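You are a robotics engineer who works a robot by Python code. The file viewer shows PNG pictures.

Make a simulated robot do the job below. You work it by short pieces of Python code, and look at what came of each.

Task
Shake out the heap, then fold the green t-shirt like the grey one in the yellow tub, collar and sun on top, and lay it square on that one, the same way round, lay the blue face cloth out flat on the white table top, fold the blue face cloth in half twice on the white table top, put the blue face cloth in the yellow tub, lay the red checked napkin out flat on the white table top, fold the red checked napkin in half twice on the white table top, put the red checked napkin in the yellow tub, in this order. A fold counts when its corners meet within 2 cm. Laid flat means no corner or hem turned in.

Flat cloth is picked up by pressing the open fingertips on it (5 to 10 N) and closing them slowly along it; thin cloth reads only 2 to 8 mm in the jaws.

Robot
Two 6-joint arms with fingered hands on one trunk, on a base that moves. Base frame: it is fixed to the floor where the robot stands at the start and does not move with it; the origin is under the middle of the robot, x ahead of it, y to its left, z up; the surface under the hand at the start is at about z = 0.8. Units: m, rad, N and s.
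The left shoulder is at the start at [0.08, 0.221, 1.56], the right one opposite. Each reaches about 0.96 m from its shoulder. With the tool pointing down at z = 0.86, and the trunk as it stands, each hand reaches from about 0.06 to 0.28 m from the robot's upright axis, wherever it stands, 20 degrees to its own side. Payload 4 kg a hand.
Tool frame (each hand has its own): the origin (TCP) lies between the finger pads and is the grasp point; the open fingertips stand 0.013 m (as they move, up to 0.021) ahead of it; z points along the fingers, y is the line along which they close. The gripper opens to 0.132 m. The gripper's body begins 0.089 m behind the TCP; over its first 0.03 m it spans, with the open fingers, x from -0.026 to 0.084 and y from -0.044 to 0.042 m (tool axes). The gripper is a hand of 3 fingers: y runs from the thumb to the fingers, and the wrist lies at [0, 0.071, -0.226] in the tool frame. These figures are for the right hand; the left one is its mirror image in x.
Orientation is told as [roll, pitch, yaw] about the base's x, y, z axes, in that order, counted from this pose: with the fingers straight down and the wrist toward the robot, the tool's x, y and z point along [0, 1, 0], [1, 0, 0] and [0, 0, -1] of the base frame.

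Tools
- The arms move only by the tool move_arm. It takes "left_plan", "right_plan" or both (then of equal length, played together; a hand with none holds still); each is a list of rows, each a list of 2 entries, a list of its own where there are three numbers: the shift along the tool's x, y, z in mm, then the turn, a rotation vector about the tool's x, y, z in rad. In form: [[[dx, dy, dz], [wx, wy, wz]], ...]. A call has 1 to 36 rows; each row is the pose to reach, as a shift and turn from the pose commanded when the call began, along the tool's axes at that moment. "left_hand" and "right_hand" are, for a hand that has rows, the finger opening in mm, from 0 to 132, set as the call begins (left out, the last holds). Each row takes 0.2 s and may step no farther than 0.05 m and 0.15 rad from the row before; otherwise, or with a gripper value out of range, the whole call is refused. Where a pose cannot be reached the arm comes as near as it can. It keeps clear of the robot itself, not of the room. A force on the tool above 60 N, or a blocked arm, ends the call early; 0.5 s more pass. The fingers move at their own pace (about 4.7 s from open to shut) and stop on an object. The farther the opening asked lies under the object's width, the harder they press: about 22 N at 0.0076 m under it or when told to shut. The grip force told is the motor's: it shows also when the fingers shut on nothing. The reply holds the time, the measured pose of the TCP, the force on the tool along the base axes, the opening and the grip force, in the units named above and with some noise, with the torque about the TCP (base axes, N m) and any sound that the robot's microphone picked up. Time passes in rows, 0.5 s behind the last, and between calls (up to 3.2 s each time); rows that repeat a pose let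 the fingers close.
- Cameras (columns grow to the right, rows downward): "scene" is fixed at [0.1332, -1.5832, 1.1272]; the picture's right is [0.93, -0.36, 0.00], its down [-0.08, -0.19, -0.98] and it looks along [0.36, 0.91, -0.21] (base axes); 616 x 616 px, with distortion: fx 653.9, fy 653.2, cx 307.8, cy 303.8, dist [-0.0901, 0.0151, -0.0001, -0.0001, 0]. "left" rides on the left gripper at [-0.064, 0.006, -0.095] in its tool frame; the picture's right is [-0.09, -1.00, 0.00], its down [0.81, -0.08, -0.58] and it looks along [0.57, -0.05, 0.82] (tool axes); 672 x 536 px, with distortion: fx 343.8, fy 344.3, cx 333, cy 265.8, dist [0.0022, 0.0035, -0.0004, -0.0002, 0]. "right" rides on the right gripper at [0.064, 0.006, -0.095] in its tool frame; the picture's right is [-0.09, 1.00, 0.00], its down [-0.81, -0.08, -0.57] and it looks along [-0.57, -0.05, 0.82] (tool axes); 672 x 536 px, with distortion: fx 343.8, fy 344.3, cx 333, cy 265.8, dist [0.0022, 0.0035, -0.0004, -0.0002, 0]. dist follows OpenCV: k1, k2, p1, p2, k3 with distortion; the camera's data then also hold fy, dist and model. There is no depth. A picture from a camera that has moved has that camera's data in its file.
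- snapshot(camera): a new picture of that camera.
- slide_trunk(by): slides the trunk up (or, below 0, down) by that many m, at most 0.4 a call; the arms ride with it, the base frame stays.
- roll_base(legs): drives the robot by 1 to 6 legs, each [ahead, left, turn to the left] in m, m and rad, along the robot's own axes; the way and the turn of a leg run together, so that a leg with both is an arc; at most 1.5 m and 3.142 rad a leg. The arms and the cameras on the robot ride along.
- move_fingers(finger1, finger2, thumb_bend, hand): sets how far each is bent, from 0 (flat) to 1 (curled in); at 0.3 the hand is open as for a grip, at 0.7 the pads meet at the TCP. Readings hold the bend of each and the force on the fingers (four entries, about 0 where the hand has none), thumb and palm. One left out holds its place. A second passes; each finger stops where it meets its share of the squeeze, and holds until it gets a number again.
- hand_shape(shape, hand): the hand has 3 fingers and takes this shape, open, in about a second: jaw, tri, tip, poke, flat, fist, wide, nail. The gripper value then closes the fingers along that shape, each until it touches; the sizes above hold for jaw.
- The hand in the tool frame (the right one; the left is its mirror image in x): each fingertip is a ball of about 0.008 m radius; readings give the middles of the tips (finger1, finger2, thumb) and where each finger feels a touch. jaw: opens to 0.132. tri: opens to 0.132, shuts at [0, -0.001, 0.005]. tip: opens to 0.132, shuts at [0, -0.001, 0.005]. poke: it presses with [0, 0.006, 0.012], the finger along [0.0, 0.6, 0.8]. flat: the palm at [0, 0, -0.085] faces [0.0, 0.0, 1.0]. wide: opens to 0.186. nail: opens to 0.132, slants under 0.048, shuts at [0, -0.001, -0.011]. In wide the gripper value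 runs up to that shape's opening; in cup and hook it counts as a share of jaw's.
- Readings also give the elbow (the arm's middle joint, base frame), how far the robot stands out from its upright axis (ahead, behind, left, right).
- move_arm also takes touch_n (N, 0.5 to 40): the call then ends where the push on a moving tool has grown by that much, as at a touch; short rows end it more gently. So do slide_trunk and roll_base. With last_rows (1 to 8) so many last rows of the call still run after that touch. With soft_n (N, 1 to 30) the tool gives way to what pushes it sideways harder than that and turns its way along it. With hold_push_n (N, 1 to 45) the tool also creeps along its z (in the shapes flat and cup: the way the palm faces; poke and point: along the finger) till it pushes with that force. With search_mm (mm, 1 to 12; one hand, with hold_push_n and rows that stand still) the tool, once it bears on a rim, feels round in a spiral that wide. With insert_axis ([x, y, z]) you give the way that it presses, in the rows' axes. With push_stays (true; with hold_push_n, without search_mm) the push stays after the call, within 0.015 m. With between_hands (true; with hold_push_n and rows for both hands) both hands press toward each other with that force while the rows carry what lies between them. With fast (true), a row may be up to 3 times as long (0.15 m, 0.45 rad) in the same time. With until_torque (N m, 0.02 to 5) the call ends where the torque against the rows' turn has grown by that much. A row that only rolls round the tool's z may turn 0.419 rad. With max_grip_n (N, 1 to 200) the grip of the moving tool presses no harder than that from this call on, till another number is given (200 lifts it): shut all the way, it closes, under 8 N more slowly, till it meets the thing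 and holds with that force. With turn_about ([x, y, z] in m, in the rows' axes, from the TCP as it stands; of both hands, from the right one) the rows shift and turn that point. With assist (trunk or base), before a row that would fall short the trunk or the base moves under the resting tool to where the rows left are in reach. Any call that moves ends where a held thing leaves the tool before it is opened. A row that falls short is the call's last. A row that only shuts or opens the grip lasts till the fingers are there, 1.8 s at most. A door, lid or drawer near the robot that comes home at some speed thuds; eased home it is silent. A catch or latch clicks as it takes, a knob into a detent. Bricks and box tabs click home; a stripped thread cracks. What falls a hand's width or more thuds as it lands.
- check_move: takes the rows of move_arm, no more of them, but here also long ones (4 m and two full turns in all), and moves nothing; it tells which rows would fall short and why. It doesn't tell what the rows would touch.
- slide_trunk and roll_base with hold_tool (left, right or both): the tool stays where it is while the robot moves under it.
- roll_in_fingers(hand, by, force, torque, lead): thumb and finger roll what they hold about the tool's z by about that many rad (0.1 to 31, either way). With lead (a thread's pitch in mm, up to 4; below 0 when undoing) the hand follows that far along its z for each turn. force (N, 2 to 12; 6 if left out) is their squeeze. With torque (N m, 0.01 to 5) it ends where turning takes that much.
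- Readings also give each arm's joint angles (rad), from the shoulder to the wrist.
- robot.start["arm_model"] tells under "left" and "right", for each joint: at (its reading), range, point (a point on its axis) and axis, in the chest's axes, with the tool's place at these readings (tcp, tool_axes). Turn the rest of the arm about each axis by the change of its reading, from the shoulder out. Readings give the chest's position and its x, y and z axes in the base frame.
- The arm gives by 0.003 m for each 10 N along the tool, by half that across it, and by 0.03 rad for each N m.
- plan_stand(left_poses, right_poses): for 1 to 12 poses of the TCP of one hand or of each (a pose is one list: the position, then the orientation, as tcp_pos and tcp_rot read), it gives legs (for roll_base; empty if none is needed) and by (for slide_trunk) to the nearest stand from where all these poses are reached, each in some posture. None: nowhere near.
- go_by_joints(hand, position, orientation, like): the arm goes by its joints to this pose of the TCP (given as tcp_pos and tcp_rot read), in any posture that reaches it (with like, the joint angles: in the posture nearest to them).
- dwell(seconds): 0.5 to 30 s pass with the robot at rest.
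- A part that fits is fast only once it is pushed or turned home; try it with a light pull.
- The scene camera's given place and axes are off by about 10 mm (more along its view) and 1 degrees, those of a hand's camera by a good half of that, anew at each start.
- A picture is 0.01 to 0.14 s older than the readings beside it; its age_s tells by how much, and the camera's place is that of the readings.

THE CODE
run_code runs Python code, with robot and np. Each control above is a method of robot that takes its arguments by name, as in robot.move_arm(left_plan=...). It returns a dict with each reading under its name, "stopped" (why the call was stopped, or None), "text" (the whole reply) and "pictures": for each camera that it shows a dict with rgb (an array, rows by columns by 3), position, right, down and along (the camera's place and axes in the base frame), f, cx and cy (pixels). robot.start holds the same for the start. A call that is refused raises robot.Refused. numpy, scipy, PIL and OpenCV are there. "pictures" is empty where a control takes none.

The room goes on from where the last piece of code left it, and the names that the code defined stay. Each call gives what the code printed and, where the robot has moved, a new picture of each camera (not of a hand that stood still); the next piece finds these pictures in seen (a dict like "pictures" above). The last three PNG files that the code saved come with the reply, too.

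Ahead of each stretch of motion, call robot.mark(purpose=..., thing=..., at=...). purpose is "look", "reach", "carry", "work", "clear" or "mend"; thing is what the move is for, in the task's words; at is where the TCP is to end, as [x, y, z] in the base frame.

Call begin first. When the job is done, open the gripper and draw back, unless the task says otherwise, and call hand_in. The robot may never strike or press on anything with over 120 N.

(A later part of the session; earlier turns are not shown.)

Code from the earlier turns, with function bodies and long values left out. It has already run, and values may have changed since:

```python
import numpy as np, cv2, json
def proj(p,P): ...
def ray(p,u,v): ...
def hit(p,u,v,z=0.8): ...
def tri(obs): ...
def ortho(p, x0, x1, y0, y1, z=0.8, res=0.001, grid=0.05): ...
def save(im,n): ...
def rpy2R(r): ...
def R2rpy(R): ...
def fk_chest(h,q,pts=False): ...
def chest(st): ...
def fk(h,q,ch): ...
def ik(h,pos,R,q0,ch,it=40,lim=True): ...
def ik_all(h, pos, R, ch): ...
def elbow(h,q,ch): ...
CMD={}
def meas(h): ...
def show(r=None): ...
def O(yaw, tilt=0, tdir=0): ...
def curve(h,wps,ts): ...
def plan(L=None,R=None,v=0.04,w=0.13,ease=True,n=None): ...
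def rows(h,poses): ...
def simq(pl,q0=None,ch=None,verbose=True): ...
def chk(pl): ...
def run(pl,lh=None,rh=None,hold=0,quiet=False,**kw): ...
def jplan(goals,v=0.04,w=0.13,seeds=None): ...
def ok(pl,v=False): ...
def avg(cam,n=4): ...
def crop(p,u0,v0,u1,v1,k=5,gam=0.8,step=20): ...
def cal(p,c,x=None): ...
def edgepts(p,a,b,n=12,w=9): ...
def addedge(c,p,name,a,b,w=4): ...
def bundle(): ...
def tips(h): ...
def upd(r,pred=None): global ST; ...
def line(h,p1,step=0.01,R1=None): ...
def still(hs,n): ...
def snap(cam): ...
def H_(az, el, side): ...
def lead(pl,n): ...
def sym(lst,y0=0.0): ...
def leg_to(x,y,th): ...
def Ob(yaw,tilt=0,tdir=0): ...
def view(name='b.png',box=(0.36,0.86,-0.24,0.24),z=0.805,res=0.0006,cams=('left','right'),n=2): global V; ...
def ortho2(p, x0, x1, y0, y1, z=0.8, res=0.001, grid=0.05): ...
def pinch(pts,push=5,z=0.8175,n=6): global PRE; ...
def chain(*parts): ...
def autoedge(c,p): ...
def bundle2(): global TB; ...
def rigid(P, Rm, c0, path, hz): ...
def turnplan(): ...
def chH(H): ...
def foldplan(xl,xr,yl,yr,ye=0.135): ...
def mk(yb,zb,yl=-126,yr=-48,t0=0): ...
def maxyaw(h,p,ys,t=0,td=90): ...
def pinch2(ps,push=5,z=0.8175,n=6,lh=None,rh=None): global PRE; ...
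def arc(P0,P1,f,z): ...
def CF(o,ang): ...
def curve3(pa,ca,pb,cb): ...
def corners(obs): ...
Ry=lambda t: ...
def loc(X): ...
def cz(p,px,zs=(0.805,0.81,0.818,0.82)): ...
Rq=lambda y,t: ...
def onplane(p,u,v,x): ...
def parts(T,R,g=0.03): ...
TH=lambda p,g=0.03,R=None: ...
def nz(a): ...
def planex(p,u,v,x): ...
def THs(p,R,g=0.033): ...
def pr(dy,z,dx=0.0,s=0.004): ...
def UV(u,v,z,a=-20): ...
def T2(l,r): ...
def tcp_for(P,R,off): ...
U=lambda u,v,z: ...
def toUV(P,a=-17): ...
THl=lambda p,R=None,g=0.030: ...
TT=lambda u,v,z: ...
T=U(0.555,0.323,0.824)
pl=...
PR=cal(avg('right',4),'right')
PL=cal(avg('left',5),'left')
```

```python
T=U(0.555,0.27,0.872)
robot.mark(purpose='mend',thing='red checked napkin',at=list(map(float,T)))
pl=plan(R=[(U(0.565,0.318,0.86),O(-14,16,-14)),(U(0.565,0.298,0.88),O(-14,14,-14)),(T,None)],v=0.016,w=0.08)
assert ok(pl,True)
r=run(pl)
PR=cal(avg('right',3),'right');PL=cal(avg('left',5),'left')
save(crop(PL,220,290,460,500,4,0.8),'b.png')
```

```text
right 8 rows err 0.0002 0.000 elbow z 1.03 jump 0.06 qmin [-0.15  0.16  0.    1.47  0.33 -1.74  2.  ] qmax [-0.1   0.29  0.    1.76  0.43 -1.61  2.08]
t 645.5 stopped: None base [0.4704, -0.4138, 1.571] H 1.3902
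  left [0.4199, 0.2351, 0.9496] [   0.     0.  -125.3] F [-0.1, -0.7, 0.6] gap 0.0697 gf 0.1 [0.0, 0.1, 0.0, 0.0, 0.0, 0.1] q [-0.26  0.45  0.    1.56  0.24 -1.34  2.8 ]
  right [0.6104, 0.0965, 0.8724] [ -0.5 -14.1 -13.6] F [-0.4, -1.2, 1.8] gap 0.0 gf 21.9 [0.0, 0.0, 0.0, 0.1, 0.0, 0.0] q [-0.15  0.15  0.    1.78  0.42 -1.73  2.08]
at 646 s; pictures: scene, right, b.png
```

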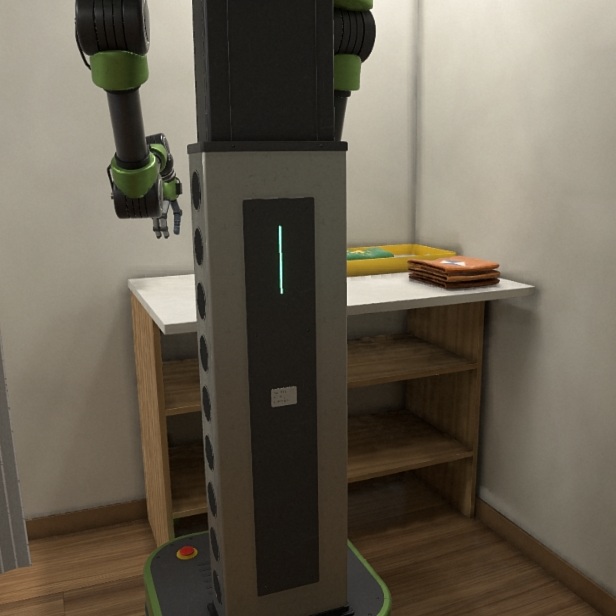

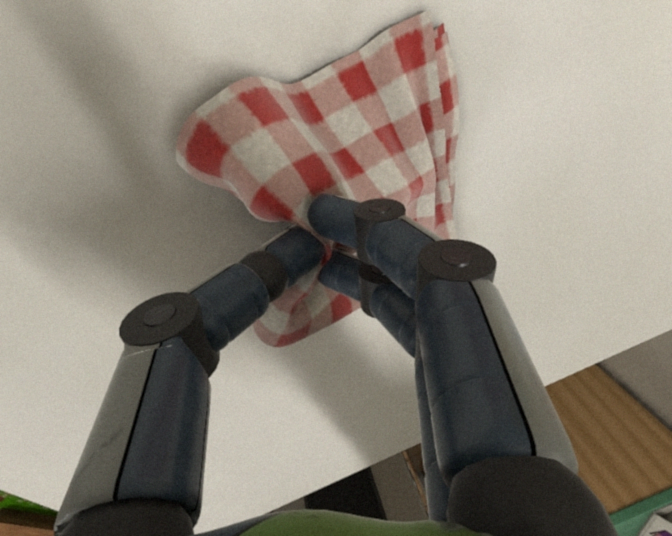

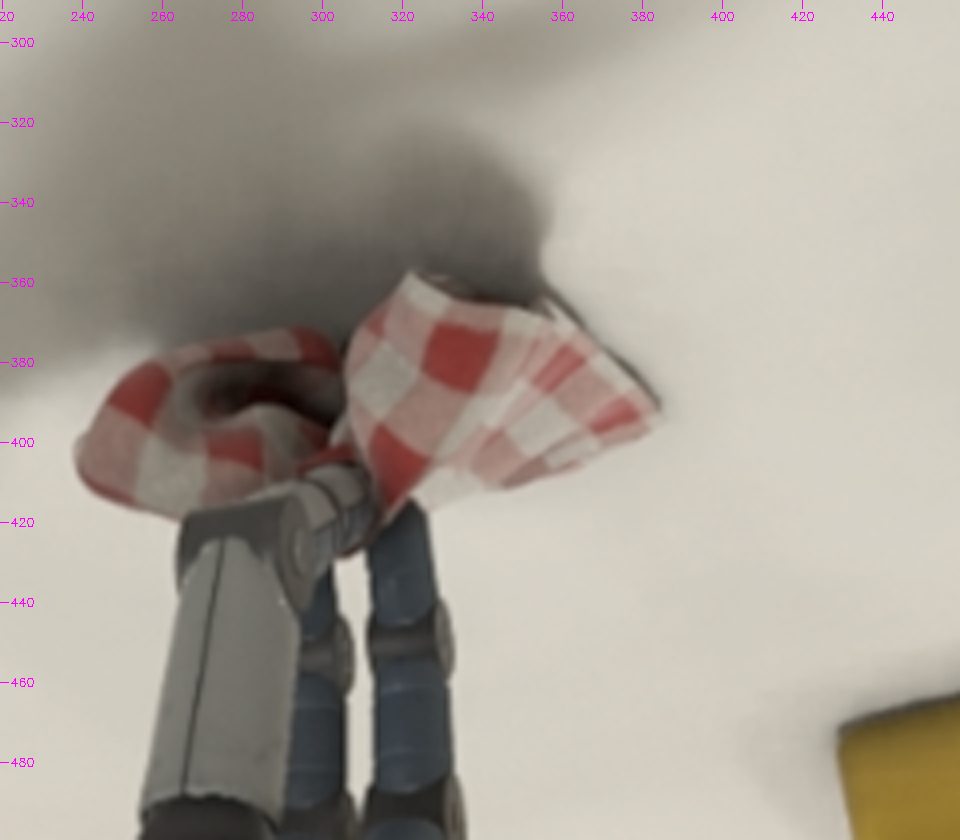

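```python
T=U(0.545,0.215,0.824)
pl=plan(R=[(U(0.553,0.245,0.852),O(-18,2,-14)),(T,O(-20,-4,-14))],v=0.014,w=0.08)
assert ok(pl,True)
r=run(pl)
PR=cal(avg('right',3),'right');PL=cal(avg('left',5),'left')
save(crop(PL,170,290,410,500,4,0.8),'b.png')
```

```text
right 8 rows err 0.0001 0.000 elbow z 1.01 jump 0.06 qmin [-0.14 -0.08  0.    1.77  0.45 -1.71  2.02] qmax [-0.07  0.15  0.    1.85  0.7  -1.44  2.08]
t 648.2 stopped: None base [0.4704, -0.4138, 1.571] H 1.3902
  left [0.4199, 0.235, 0.9497] [   0.     0.  -125.3] F [0.0, -0.6, 0.4] gap 0.0697 gf 0.1 [0.0, 0.1, 0.0, 0.0, 0.1, 0.1] q [-0.26  0.45  0.    1.55  0.24 -1.34  2.8 ]
  right [0.584, 0.0464, 0.8235] [ -0.1   4.2 -20. ] F [0.0, -0.5, 2.4] gap 0.0 gf 22.0 [0.1, 0.1, 0.0, 0.0, 0.1, 0.0] q [-0.07 -0.09  0.    1.86  0.7  -1.44  2.01]
at 648 s; pictures: scene, right, b.png
```

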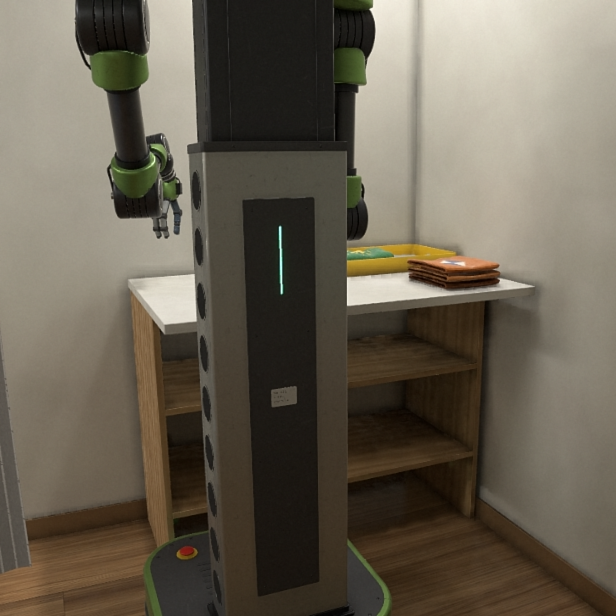

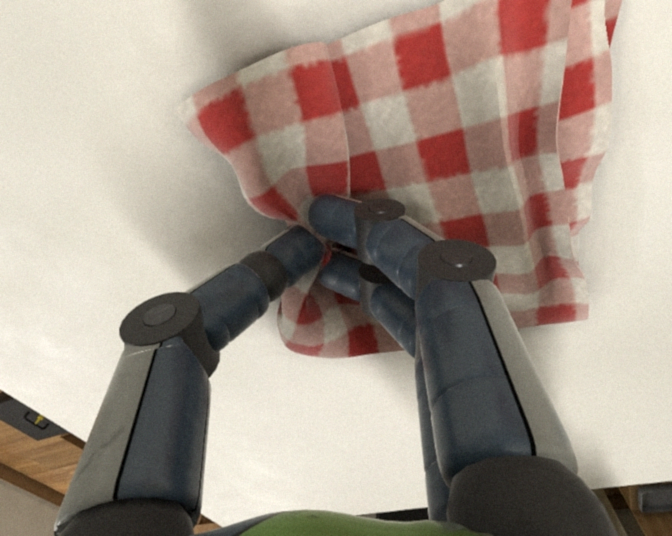

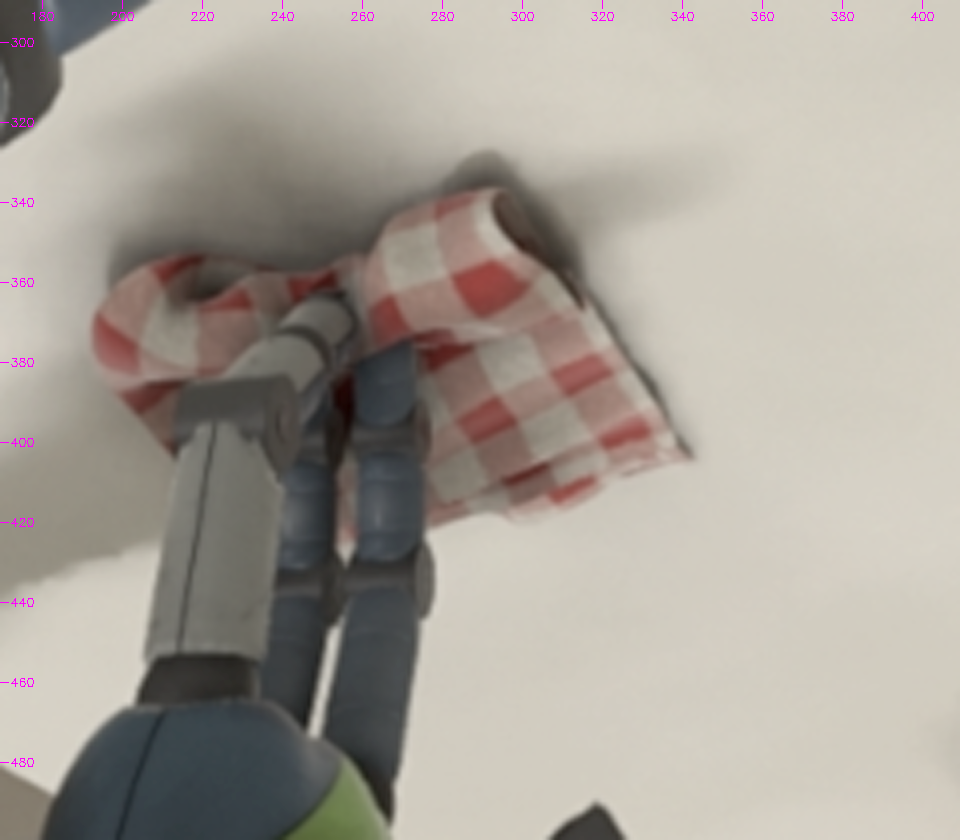

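```python
T=U(0.60,0.265,0.94)
robot.mark(purpose='clear',thing='red checked napkin',at=list(map(float,T)))
run(plan(R=[(U(0.542,0.215,0.826),None)],n=3,ease=False),rh=30,quiet=True)
pl=plan(R=[(U(0.541,0.217,0.85),O(-19,-2,-14)),(U(0.56,0.24,0.905),O(-17)),(T,O(-17))],v=0.025)
assert ok(pl)
run(pl,rh=90)
view(box=(0.50,0.80,-0.08,0.22),z=0.81,res=0.0005)
```

```text
t 651.3 stopped: None base [0.4704, -0.4138, 1.571] H 1.3902
  left [0.4201, 0.235, 0.9497] [   0.     0.  -125.3] F [0.0, -0.8, 0.5] gap 0.0697 gf 0.1 [0.1, 0.1, 0.0, 0.1, 0.0, 0.0] q [-0.26  0.45  0.    1.56  0.24 -1.34  2.8 ]
  right [0.6516, 0.0779, 0.9402] [ -0.2   0.3 -17. ] F [-0.7, -0.6, 0.8] gap 0.09 gf 0.0 [0.0, 0.0, 0.0, 0.1, 0.0, 0.0] q [ 0.08  0.1   0.    2.02  0.72 -1.85  2.09]
at 651 s; pictures: scene, right, b.png
```

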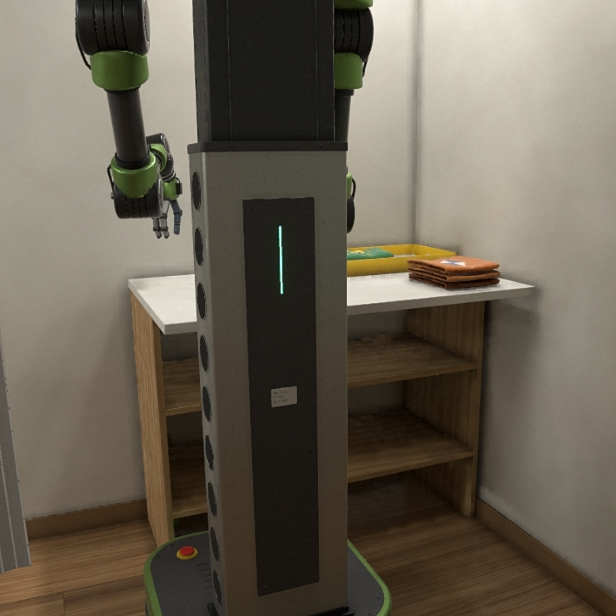

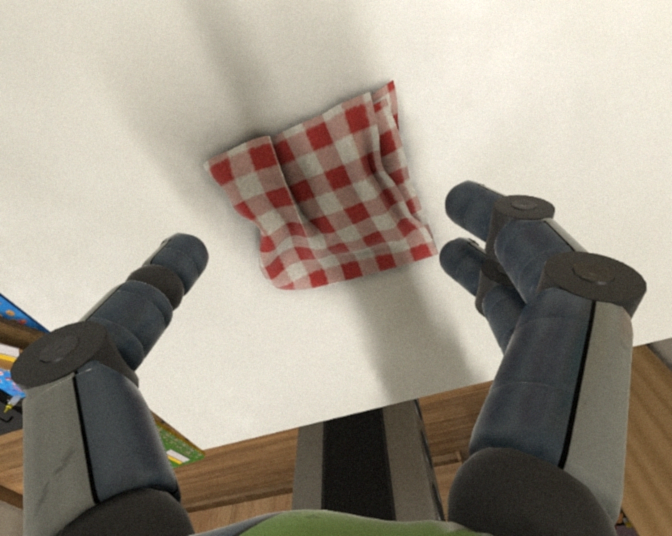

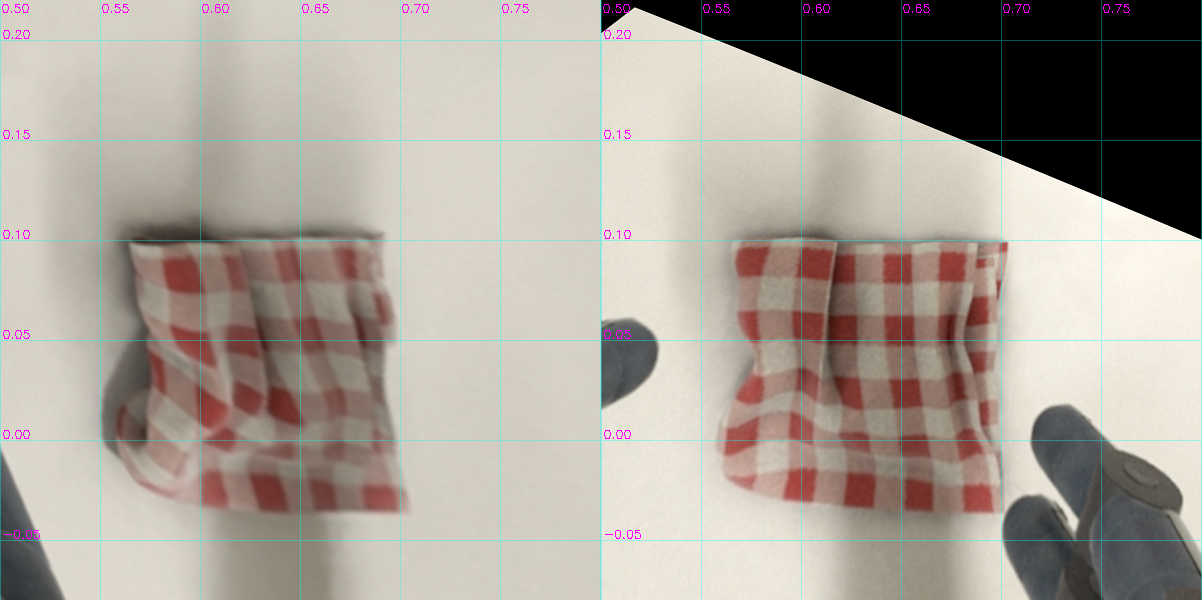

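```python
PR=cal(avg('right',8),'right');PL=cal(avg('left',8),'left')
save(crop(PR,340,70,450,270,6),'a.png');save(crop(PL,185,315,355,445,6,0.8),'b.png');save(crop(PR,195,70,450,300,4),'c.png')
```

```text
at 651 s; pictures: a.png, b.png, c.png
```

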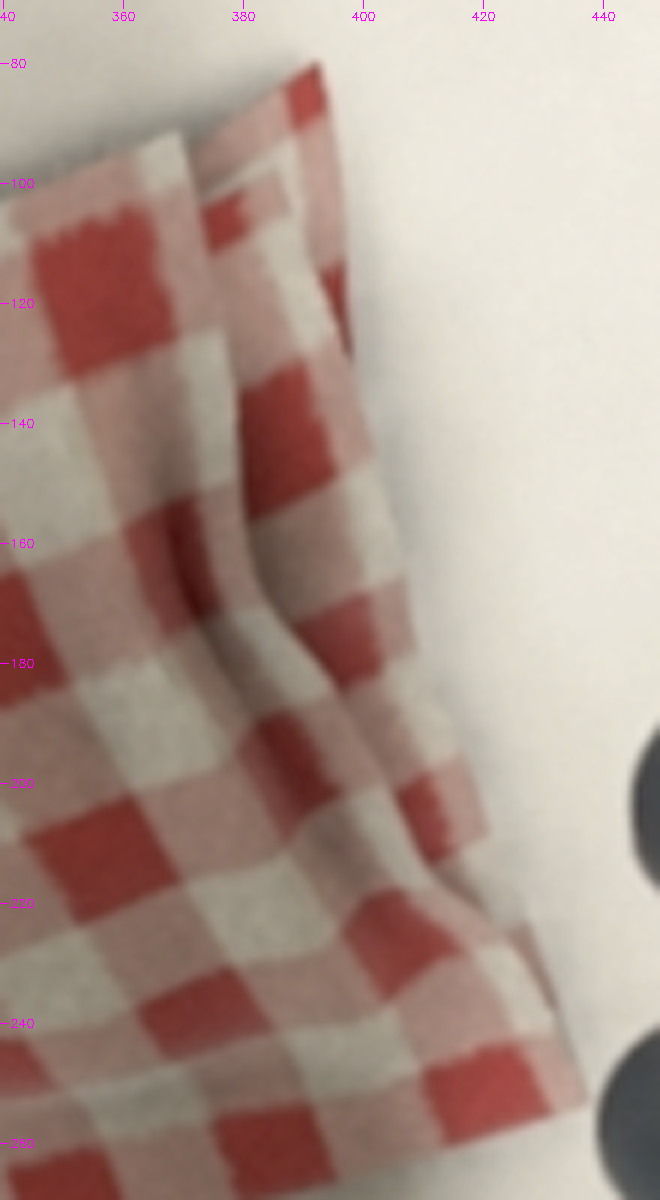

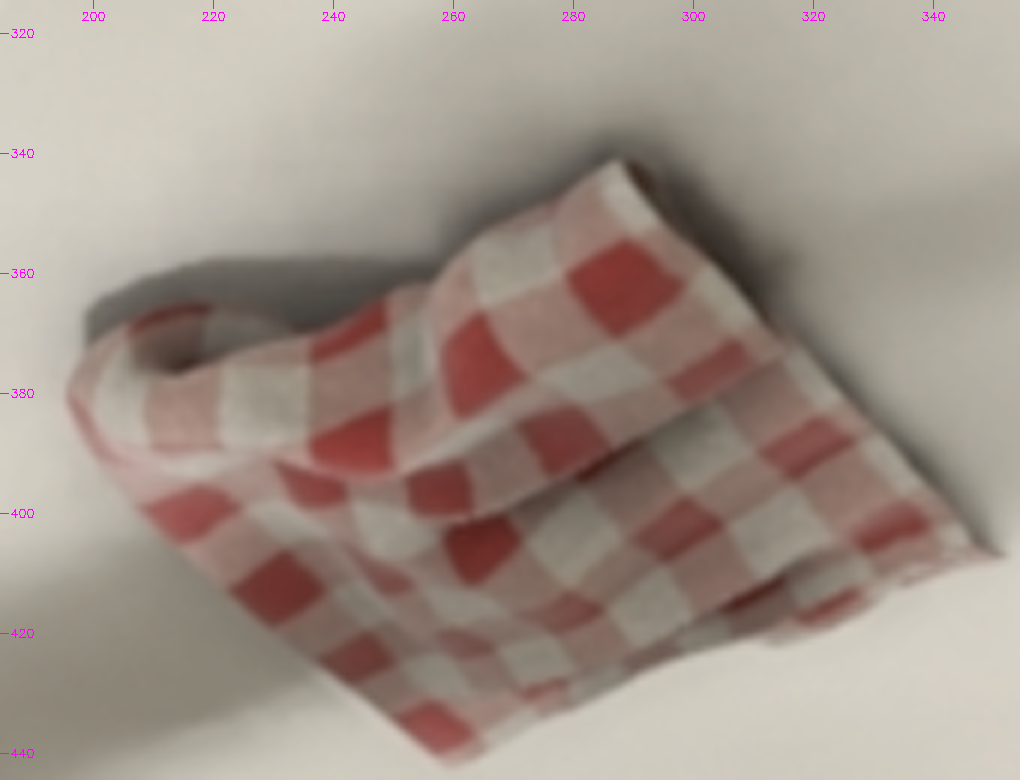

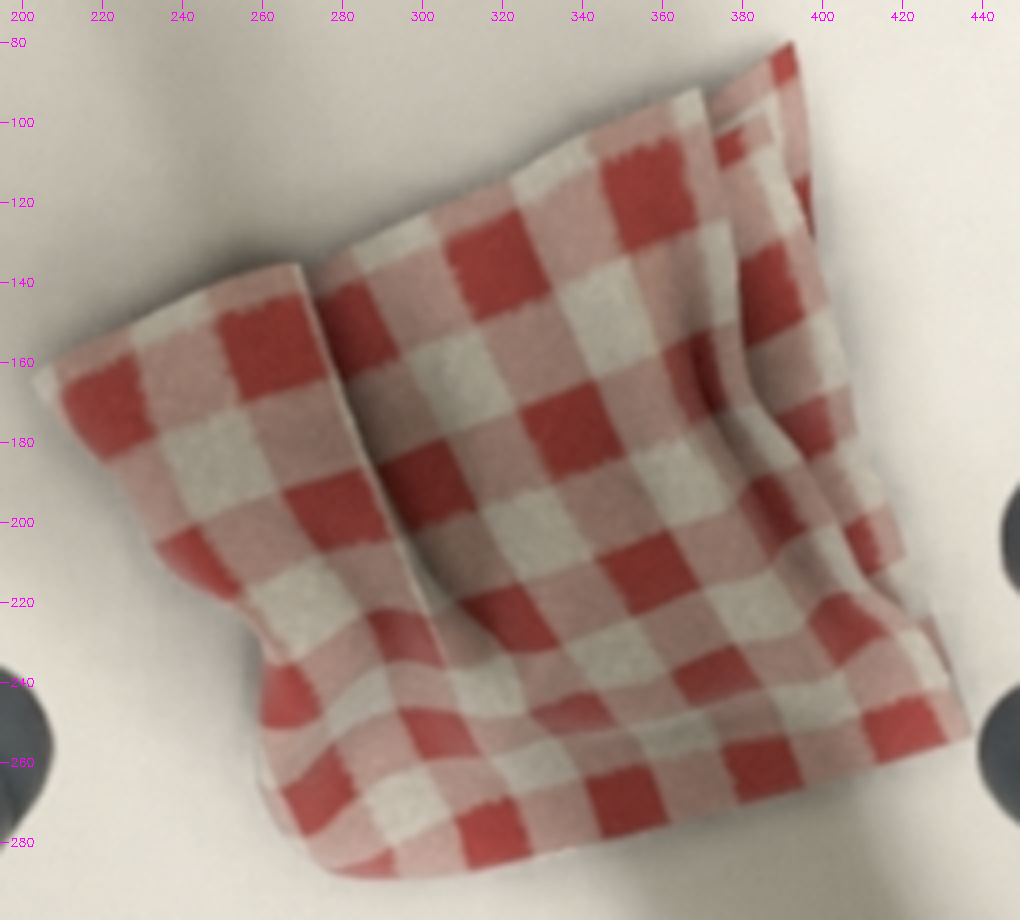

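```python
for n,l,r_ in [('far spine end',(287,341),(203,162)),('red1 far',(288,362),(221,171)),('red1 row2',(264,376),(243,210)),('red1 row3',(243,388),(266,244)),('red near2',(231,413),(318,278)),('top tube end',(260,442),(438,253)),('L2',(351,407),(393,80)),('pleat',(314,373),(269,135))]:
    print(n,T2(l,r_))
for n,px,z in [('L4',(369,91),0.812),('L3',(387,98),0.808),('L2',(393,80),0.806)]: print(n,hit(PR,*px,z).round(4))
print('shadow edge',[hit(PL,*p,0.8005).round(3) for p in [(198,368),(220,358),(255,358),(287,337),(317,360)]])
```

```text
far spine end (array([0.5654, 0.0992, 0.8087]), np.float64(2.6))
red1 far (array([0.5795, 0.0921, 0.8213]), np.float64(1.5))
red1 row2 (array([0.5807, 0.0636, 0.8265]), np.float64(0.9))
red1 row3 (array([0.5838, 0.035 , 0.8291]), np.float64(0.9))
red near2 (array([ 0.6094, -0.0026,  0.833 ]), np.float64(5.5))
top tube end (array([ 0.7014, -0.0336,  0.8117]), np.float64(1.2))
L2 (array([0.704 , 0.0969, 0.8005]), np.float64(1.1))
pleat (array([0.6176, 0.0983, 0.8105]), np.float64(2.1))
L4 [0.6878 0.0992 0.812 ]
L3 [0.6972 0.0905 0.808 ]
L2 [0.7037 0.0984 0.806 ]
shadow edge [array([ 0.562, -0.016,  0.8  ]), array([0.56 , 0.016, 0.8  ]), array([0.578, 0.048, 0.8  ]), array([0.567, 0.095, 0.8  ]), array([0.612, 0.104, 0.8  ])]
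at 651 s; pictures: none, as the robot has not moved
```

```python
Rs=O(0,5,0);T=np.array([0.583,0.036,0.818]);print(parts(T,Rs,0.028))
robot.mark(purpose='mend',thing='red checked napkin',at=list(map(float,T)))
pl=plan(R=[([0.60,0.05,0.895],O(-4,3,0)),([0.581,0.036,0.85],Rs),(T,None)],v=0.014)
assert ok(pl,True)
run(pl,rh=28,quiet=True)
run(still(['right'],2),hold_push_n=6)
```

```text
{'thumb': array([0.56 , 0.036, 0.812]), 'f1': array([0.605, 0.048, 0.815]), 'f2': array([0.605, 0.024, 0.815]), 'tknuck': array([0.525, 0.036, 0.861]), 'cam': array([0.58 , 0.12 , 0.918]), 'wrist': array([0.634, 0.036, 1.049])}
right 13 rows err 0.0002 0.000 elbow z 1.01 jump 0.03 qmin [-0.16 -0.02  0.    1.8   0.6  -1.85  1.82] qmax [ 0.06  0.1   0.    2.    0.71 -1.66  2.08]
t 654.9 stopped: None base [0.4704, -0.4138, 1.571] H 1.3902
  left [0.4199, 0.235, 0.9497] [   0.     0.  -125.3] F [-0.2, -0.5, 0.4] gap 0.0697 gf 0.1 [0.0, 0.1, 0.1, 0.0, 0.0, 0.0] q [-0.26  0.45  0.    1.55  0.24 -1.34  2.8 ]
  right [0.5831, 0.0362, 0.817] [ 0.  -5.1 -0.3] F [-0.1, -1.1, 3.2] gap 0.0281 gf 0.2 [0.1, 0.1, 0.1, 0.0, 0.0, 0.0] q [-0.15 -0.03  0.    1.81  0.6  -1.65  1.82]
at 655 s; pictures: scene, right
```

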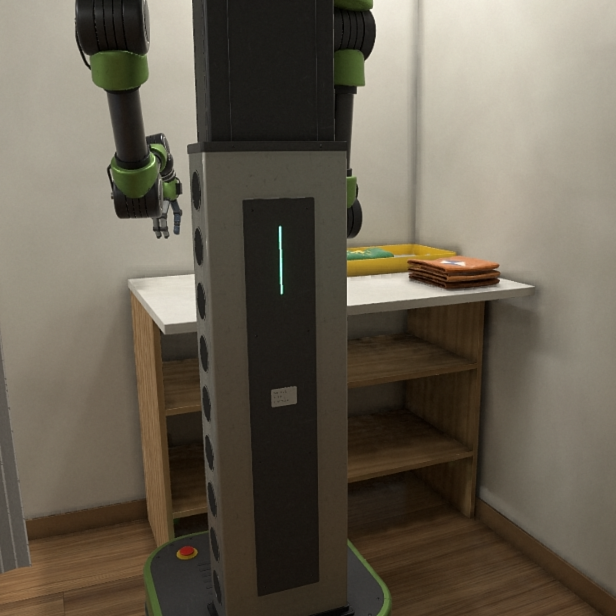

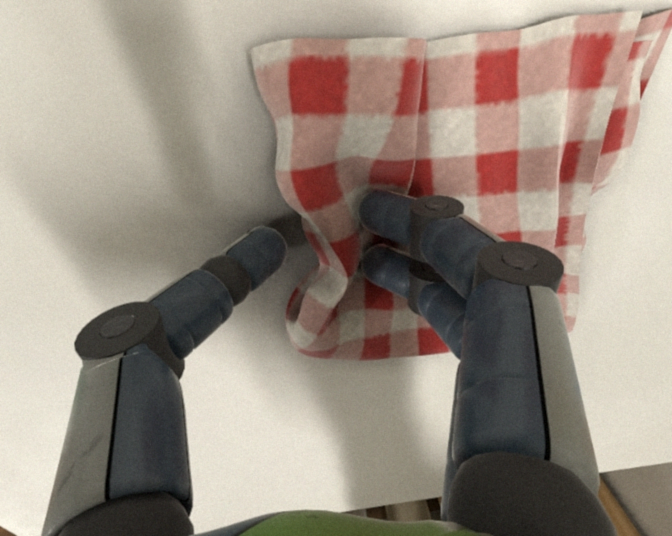

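```python
p0=CMD['right'][0].copy();print(p0)
Rs2=O(0,9,0)
pl={'right':[(p0+np.array([dx,0,0]),Rs2) for dx in (0.002,0.005,0.008,0.011,0.013,0.013,0.013)]}
r=run(pl,rh=0,hold_push_n=7)
print(r['right_fingertips'])
PL=cal(avg('left',4),'left');save(crop(PL,170,290,410,500,4,0.8),'b.png')
```

```text
[0.5831 0.0362 0.817 ]
t 657.1 stopped: None base [0.4704, -0.4138, 1.571] H 1.3902
  left [0.4199, 0.2349, 0.9496] [   0.     0.  -125.3] F [0.1, -0.5, 0.6] gap 0.0697 gf 0.0 [0.0, 0.1, 0.0, 0.1, 0.0, 0.1] q [-0.26  0.45  0.    1.55  0.24 -1.34  2.8 ]
  right [0.5965, 0.0371, 0.8169] [ 0.1 -9.   0.1] F [-0.8, -0.9, 6.3] gap 0.0 gf 22.4 [0.0, 0.0, 0.0, 0.0, 0.0, 0.0] q [-0.16 -0.02  0.    1.82  0.54 -1.68  1.82]
[[0.0119, 0.0056, 0.0058], [-0.0124, 0.0045, 0.0052], [-0.0005, -0.0105, 0.0052]]
at 657 s; pictures: scene, right, b.png
```

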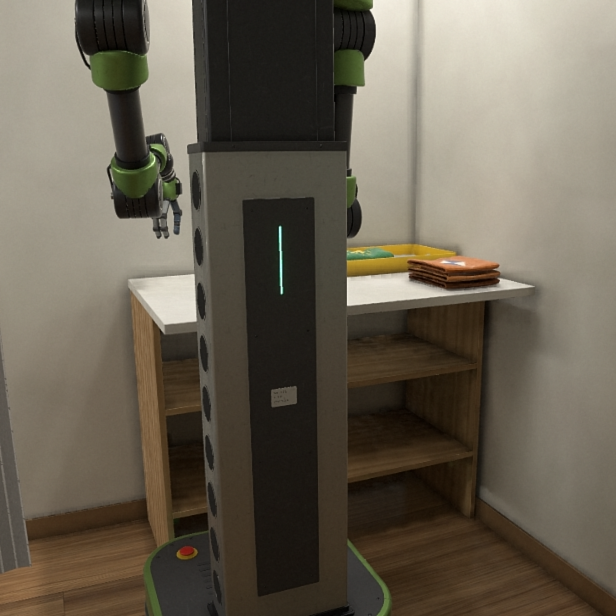

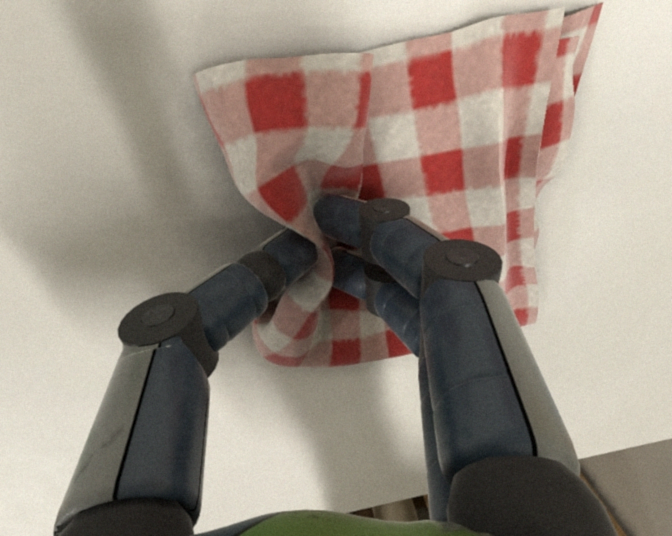

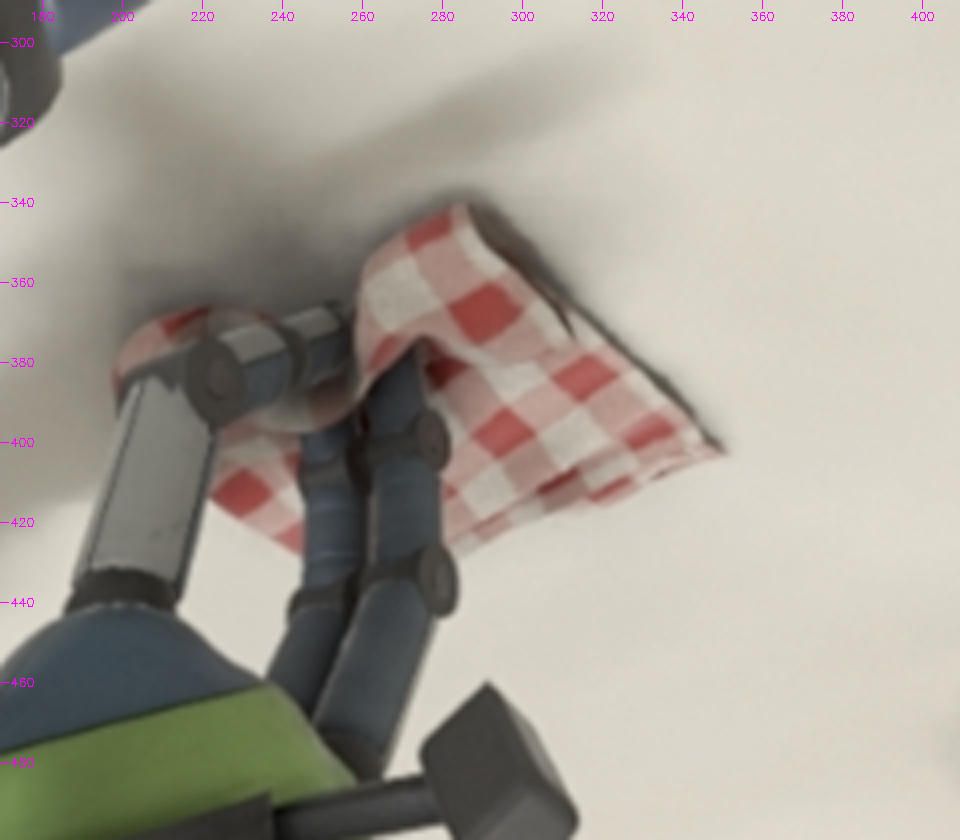

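```python
pl=plan(R=[([0.602,0.037,0.84],Rs2),([0.635,0.04,0.895],O(-3,3,0)),([0.665,0.06,0.95],O(-18)),([0.68,0.10,0.965],O(-40))],v=0.02,w=0.1)
assert ok(pl,True)
r=run(pl,hold=2)
print(r['right_fingertips'])
PR=cal(avg('right',3),'right');PL=cal(avg('left',5),'left');save(crop(PL,230,380,430,536,5,0.8),'b.png')
```

```text
right 14 rows err 0.0001 0.000 elbow z 1.02 jump 0.07 qmin [-0.15 -0.01  0.    1.82  0.54 -1.9   1.82] qmax [ 0.12  0.14  0.    2.07  0.72 -1.69  2.38]
t 660.7 stopped: None base [0.4704, -0.4138, 1.571] H 1.3902
  left [0.4201, 0.235, 0.9497] [   0.     0.  -125.3] F [0.0, -0.6, 0.4] gap 0.0697 gf 0.0 [0.0, 0.0, 0.1, 0.1, 0.1, 0.0] q [-0.26  0.45  0.    1.56  0.24 -1.34  2.8 ]
  right [0.68, 0.0996, 0.9634] [  0.   0. -40.] F [-0.1, -1.2, 1.5] gap 0.0 gf 21.8 [0.1, 0.0, 0.1, 0.0, 0.1, 0.1] q [ 0.12  0.12  0.    2.06  0.57 -1.72  2.38]
[[0.0124, 0.0042, 0.0063], [-0.0124, 0.0045, 0.0052], [0.0001, -0.0078, 0.0042]]
at 662 s; pictures: scene, right, b.png
```

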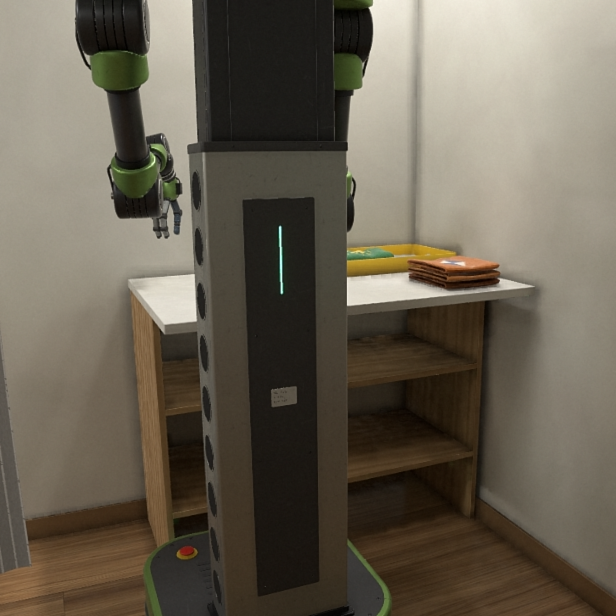

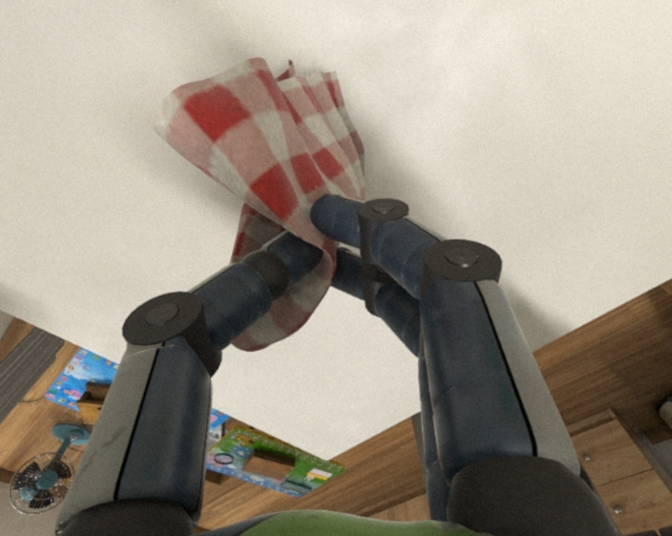

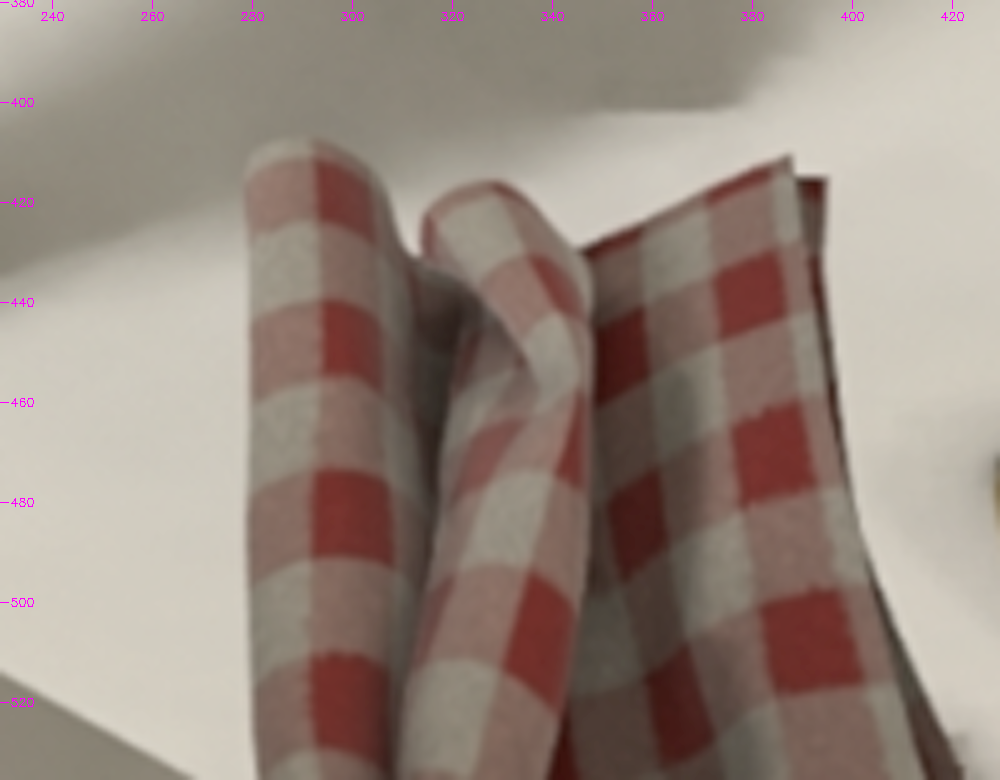

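```python
az=np.radians(-75);d=np.array([np.cos(az),np.sin(az),0]);S0=np.array([0.685,0.165,0])
P=lambda s,z:S0+d*s+np.array([0,0,z])
W=[(P(0.0,0.948),O(-62,4,105)),(P(0.05,0.927),O(-70,10,105)),(P(0.095,0.90),O(-72,14,105)),(P(0.135,0.865),O(-72,14,105)),(P(0.16,0.826),O(-72,12,105))]
robot.mark(purpose='mend',thing='red checked napkin',at=list(map(float,W[-1][0])))
pl=chain(lambda:plan(R=W[:1],v=0.02,w=0.1),lambda:plan(R=W[1:],v=0.018,w=0.08))
assert ok(pl,True)
r=run(pl)
PR=cal(avg('right',3),'right');PL=cal(avg('left',5),'left');save(crop(PL,220,340,440,520,4,0.8),'b.png')
```

```text
right 20 rows err 0.0001 0.001 elbow z 1.01 jump 0.07 qmin [ 0.08 -0.37  0.    1.91  0.36 -1.69  2.38] qmax [ 0.29  0.19  0.    2.14  0.57 -0.96  2.7 ]
t 666.1 stopped: None base [0.4704, -0.4138, 1.571] H 1.3902
  left [0.4202, 0.235, 0.95] [   0.     0.  -125.3] F [0.1, -0.6, 0.4] gap 0.0697 gf 0.1 [0.0, 0.0, 0.0, 0.1, 0.0, 0.1] q [-0.26  0.45  0.    1.55  0.24 -1.34  2.8 ]
  right [0.7265, 0.0103, 0.8257] [  0.6  12.  -71.8] F [0.0, -0.2, 1.5] gap 0.0 gf 22.3 [0.0, 0.0, 0.1, 0.0, 0.0, 0.0] q [ 0.3  -0.38  0.    2.08  0.58 -0.96  2.37]
at 666 s; pictures: scene, right, b.png
```

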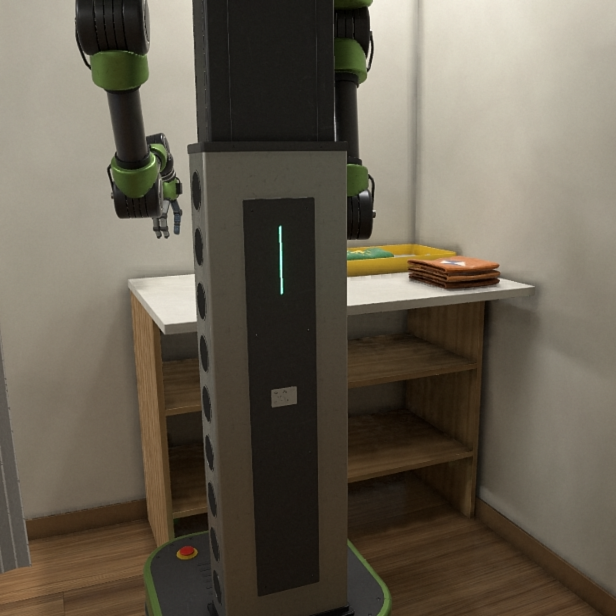

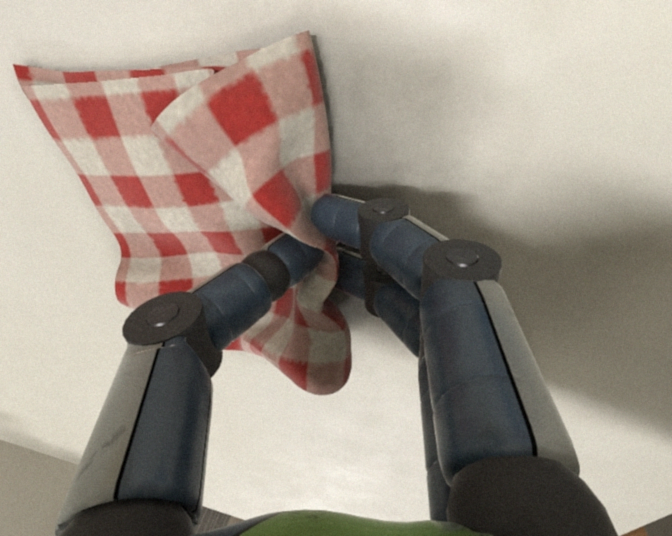

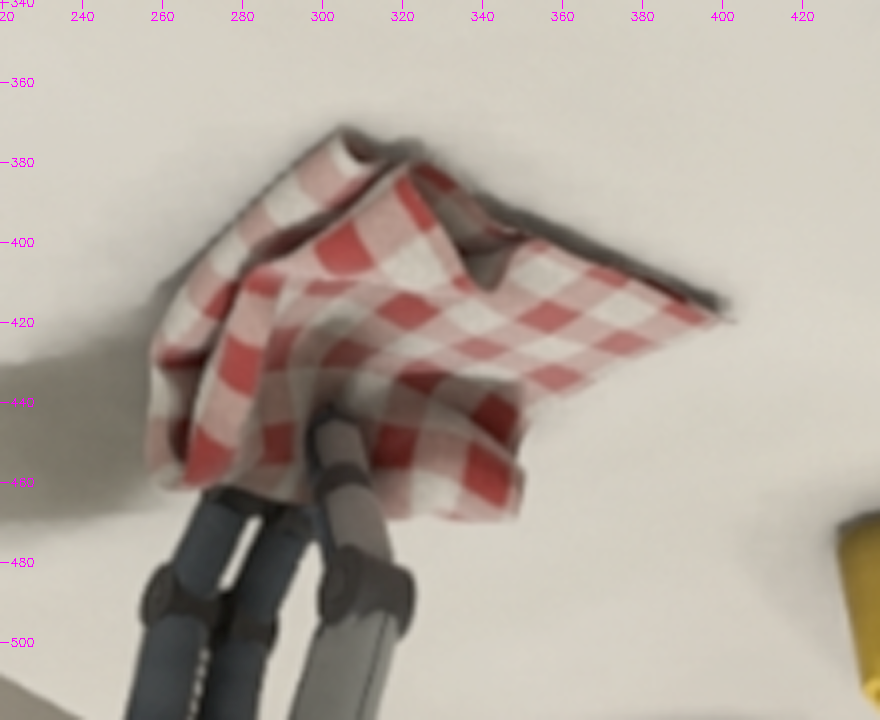

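```python
p0,Rr=CMD['right']
pl={'right':[(p0+d*s+np.array([0,0,dz]),Rr) for s,dz in ((0.002,0),(0.006,0),(0.010,0.001),(0.014,0.001),(0.018,0.002),(0.022,0.002),(0.024,0.002))]}
r=run(pl,rh=44)
PL=cal(avg('left',4),'left');save(crop(PL,220,340,440,520,4,0.8),'b.png')
```

```text
t 667.1 stopped: None base [0.4704, -0.4138, 1.571] H 1.3902
  left [0.4201, 0.2349, 0.95] [ 0.000e+00 -1.000e-01 -1.253e+02] F [0.2, -1.0, 0.7] gap 0.0697 gf 0.1 [0.0, 0.0, 0.0, 0.1, 0.1, 0.0] q [-0.26  0.45  0.    1.55  0.24 -1.34  2.8 ]
  right [0.7283, 0.0041, 0.8256] [  0.6  12.  -71.8] F [-0.6, -1.1, 1.2] gap 0.0452 gf 0.0 [0.0, 0.0, 0.0, 0.0, 0.0, 0.1] q [ 0.31 -0.4   0.    2.09  0.59 -0.97  2.35]
at 667 s; pictures: scene, right, b.png
```

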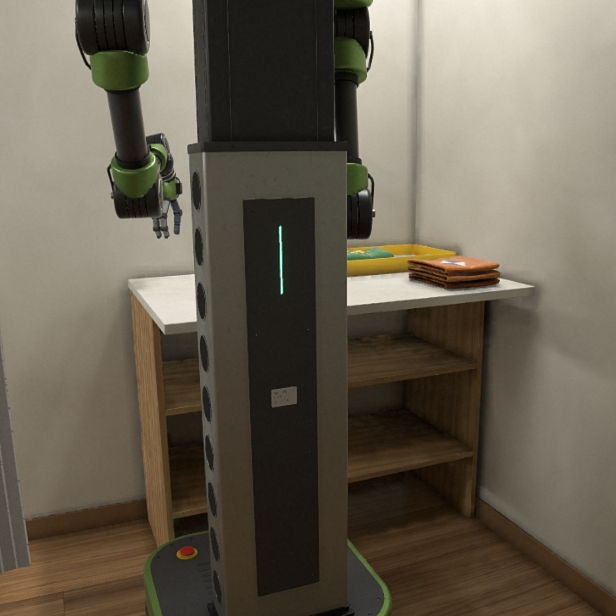

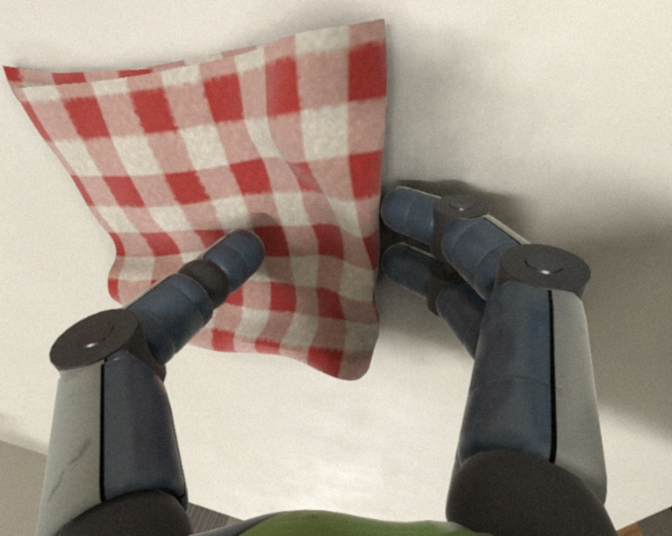

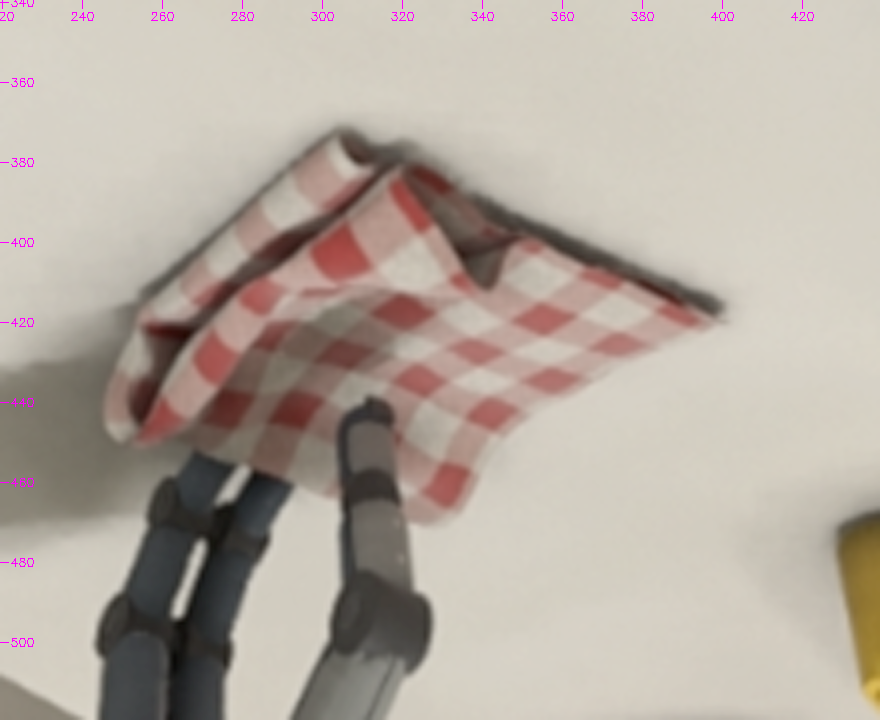

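```python
print(CMD['right'][0], r['text'][:300])
robot.mark(purpose='clear',thing='red checked napkin',at=[0.735,0.06,0.935])
pl=plan(R=[([0.731,-0.005,0.84],Rr),([0.733,0.01,0.885],O(-72,8,105)),([0.735,0.06,0.935],O(-72,0,105))],v=0.025)
assert ok(pl)
run(pl,rh=90)
view(box=(0.58,0.86,-0.06,0.22),z=0.81,res=0.0005)
```

```text
[0.7283 0.0041 0.8256] t: 667.1
left_tcp_pos: [0.4201, 0.2349, 0.95]
left_tcp_rot: [0.0, -0.002, -2.187]
left_ft_force: [0.2, -1.0, 0.7]
left_torque: [0.13, 0.03, 0.05]
left_finger_gap: 0.0697
left_finger_force: 0.1
left_shape: jaw
left_bend: [0.49, 0.49, 0.49]
left_finger forces: [0.0, 0.0, 0.0, 0.1, 0.1, 0.0]
left_finge
right hand would fall short: row 1, 2 (row 1: the arm would meet the robot's body; short by 0.009 m and 0.0 rad; another posture of the arm reaches the last pose; with assist the robot looks for a place from which the rows are in reach)
right fingertips at the last pose, as now bent (base frame): [[0.756, 0.035, 0.931], [0.733, 0.027, 0.931], [0.725, 0.089, 0.932]]
right 8 rows err 0.0000 0.000 elbow z 1.01 jump 0.10 qmin [ 0.2  -0.4   0.    2.1   0.32 -1.49  2.36] qmax [ 0.32 -0.04  0.    2.22  0.59 -0.99  2.71]
Traceback (most recent call last):
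  File "code277", line 4, in <module>
    assert ok(pl)
           ~~^^^^
AssertionError
at 667 s; pictures: scene
```

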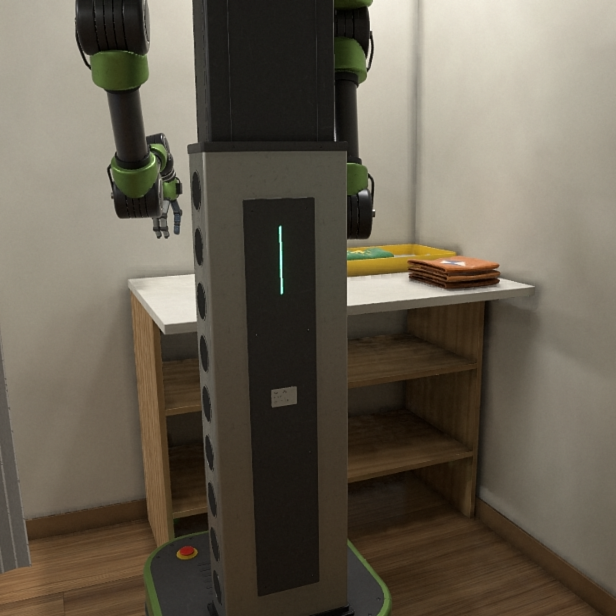

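```python
pl=plan(R=[([0.7295,0.002,0.84],O(-72,7,105)),([0.732,0.012,0.885],O(-72,3,105)),([0.735,0.06,0.935],O(-72,0,105))],v=0.025)
assert ok(pl)
run(pl,rh=90)
view(box=(0.58,0.86,-0.06,0.22),z=0.81,res=0.0005)
```

```text
t 669.1 stopped: None base [0.4704, -0.4138, 1.571] H 1.3902
  left [0.4203, 0.2351, 0.9499] [ 0.000e+00 -1.000e-01 -1.253e+02] F [0.0, -0.5, 0.8] gap 0.0697 gf 0.0 [0.1, 0.0, 0.1, 0.0, 0.1, 0.0] q [-0.26  0.45  0.    1.56  0.24 -1.34  2.8 ]
  right [0.735, 0.06, 0.9348] [  0.   -0.1 -72.1] F [-0.4, -1.4, 0.9] gap 0.0893 gf 0.0 [0.0, 0.0, 0.1, 0.1, 0.0, 0.0] q [ 0.2  -0.05  0.    2.18  0.32 -1.5   2.71]
at 669 s; pictures: scene, right, b.png
```

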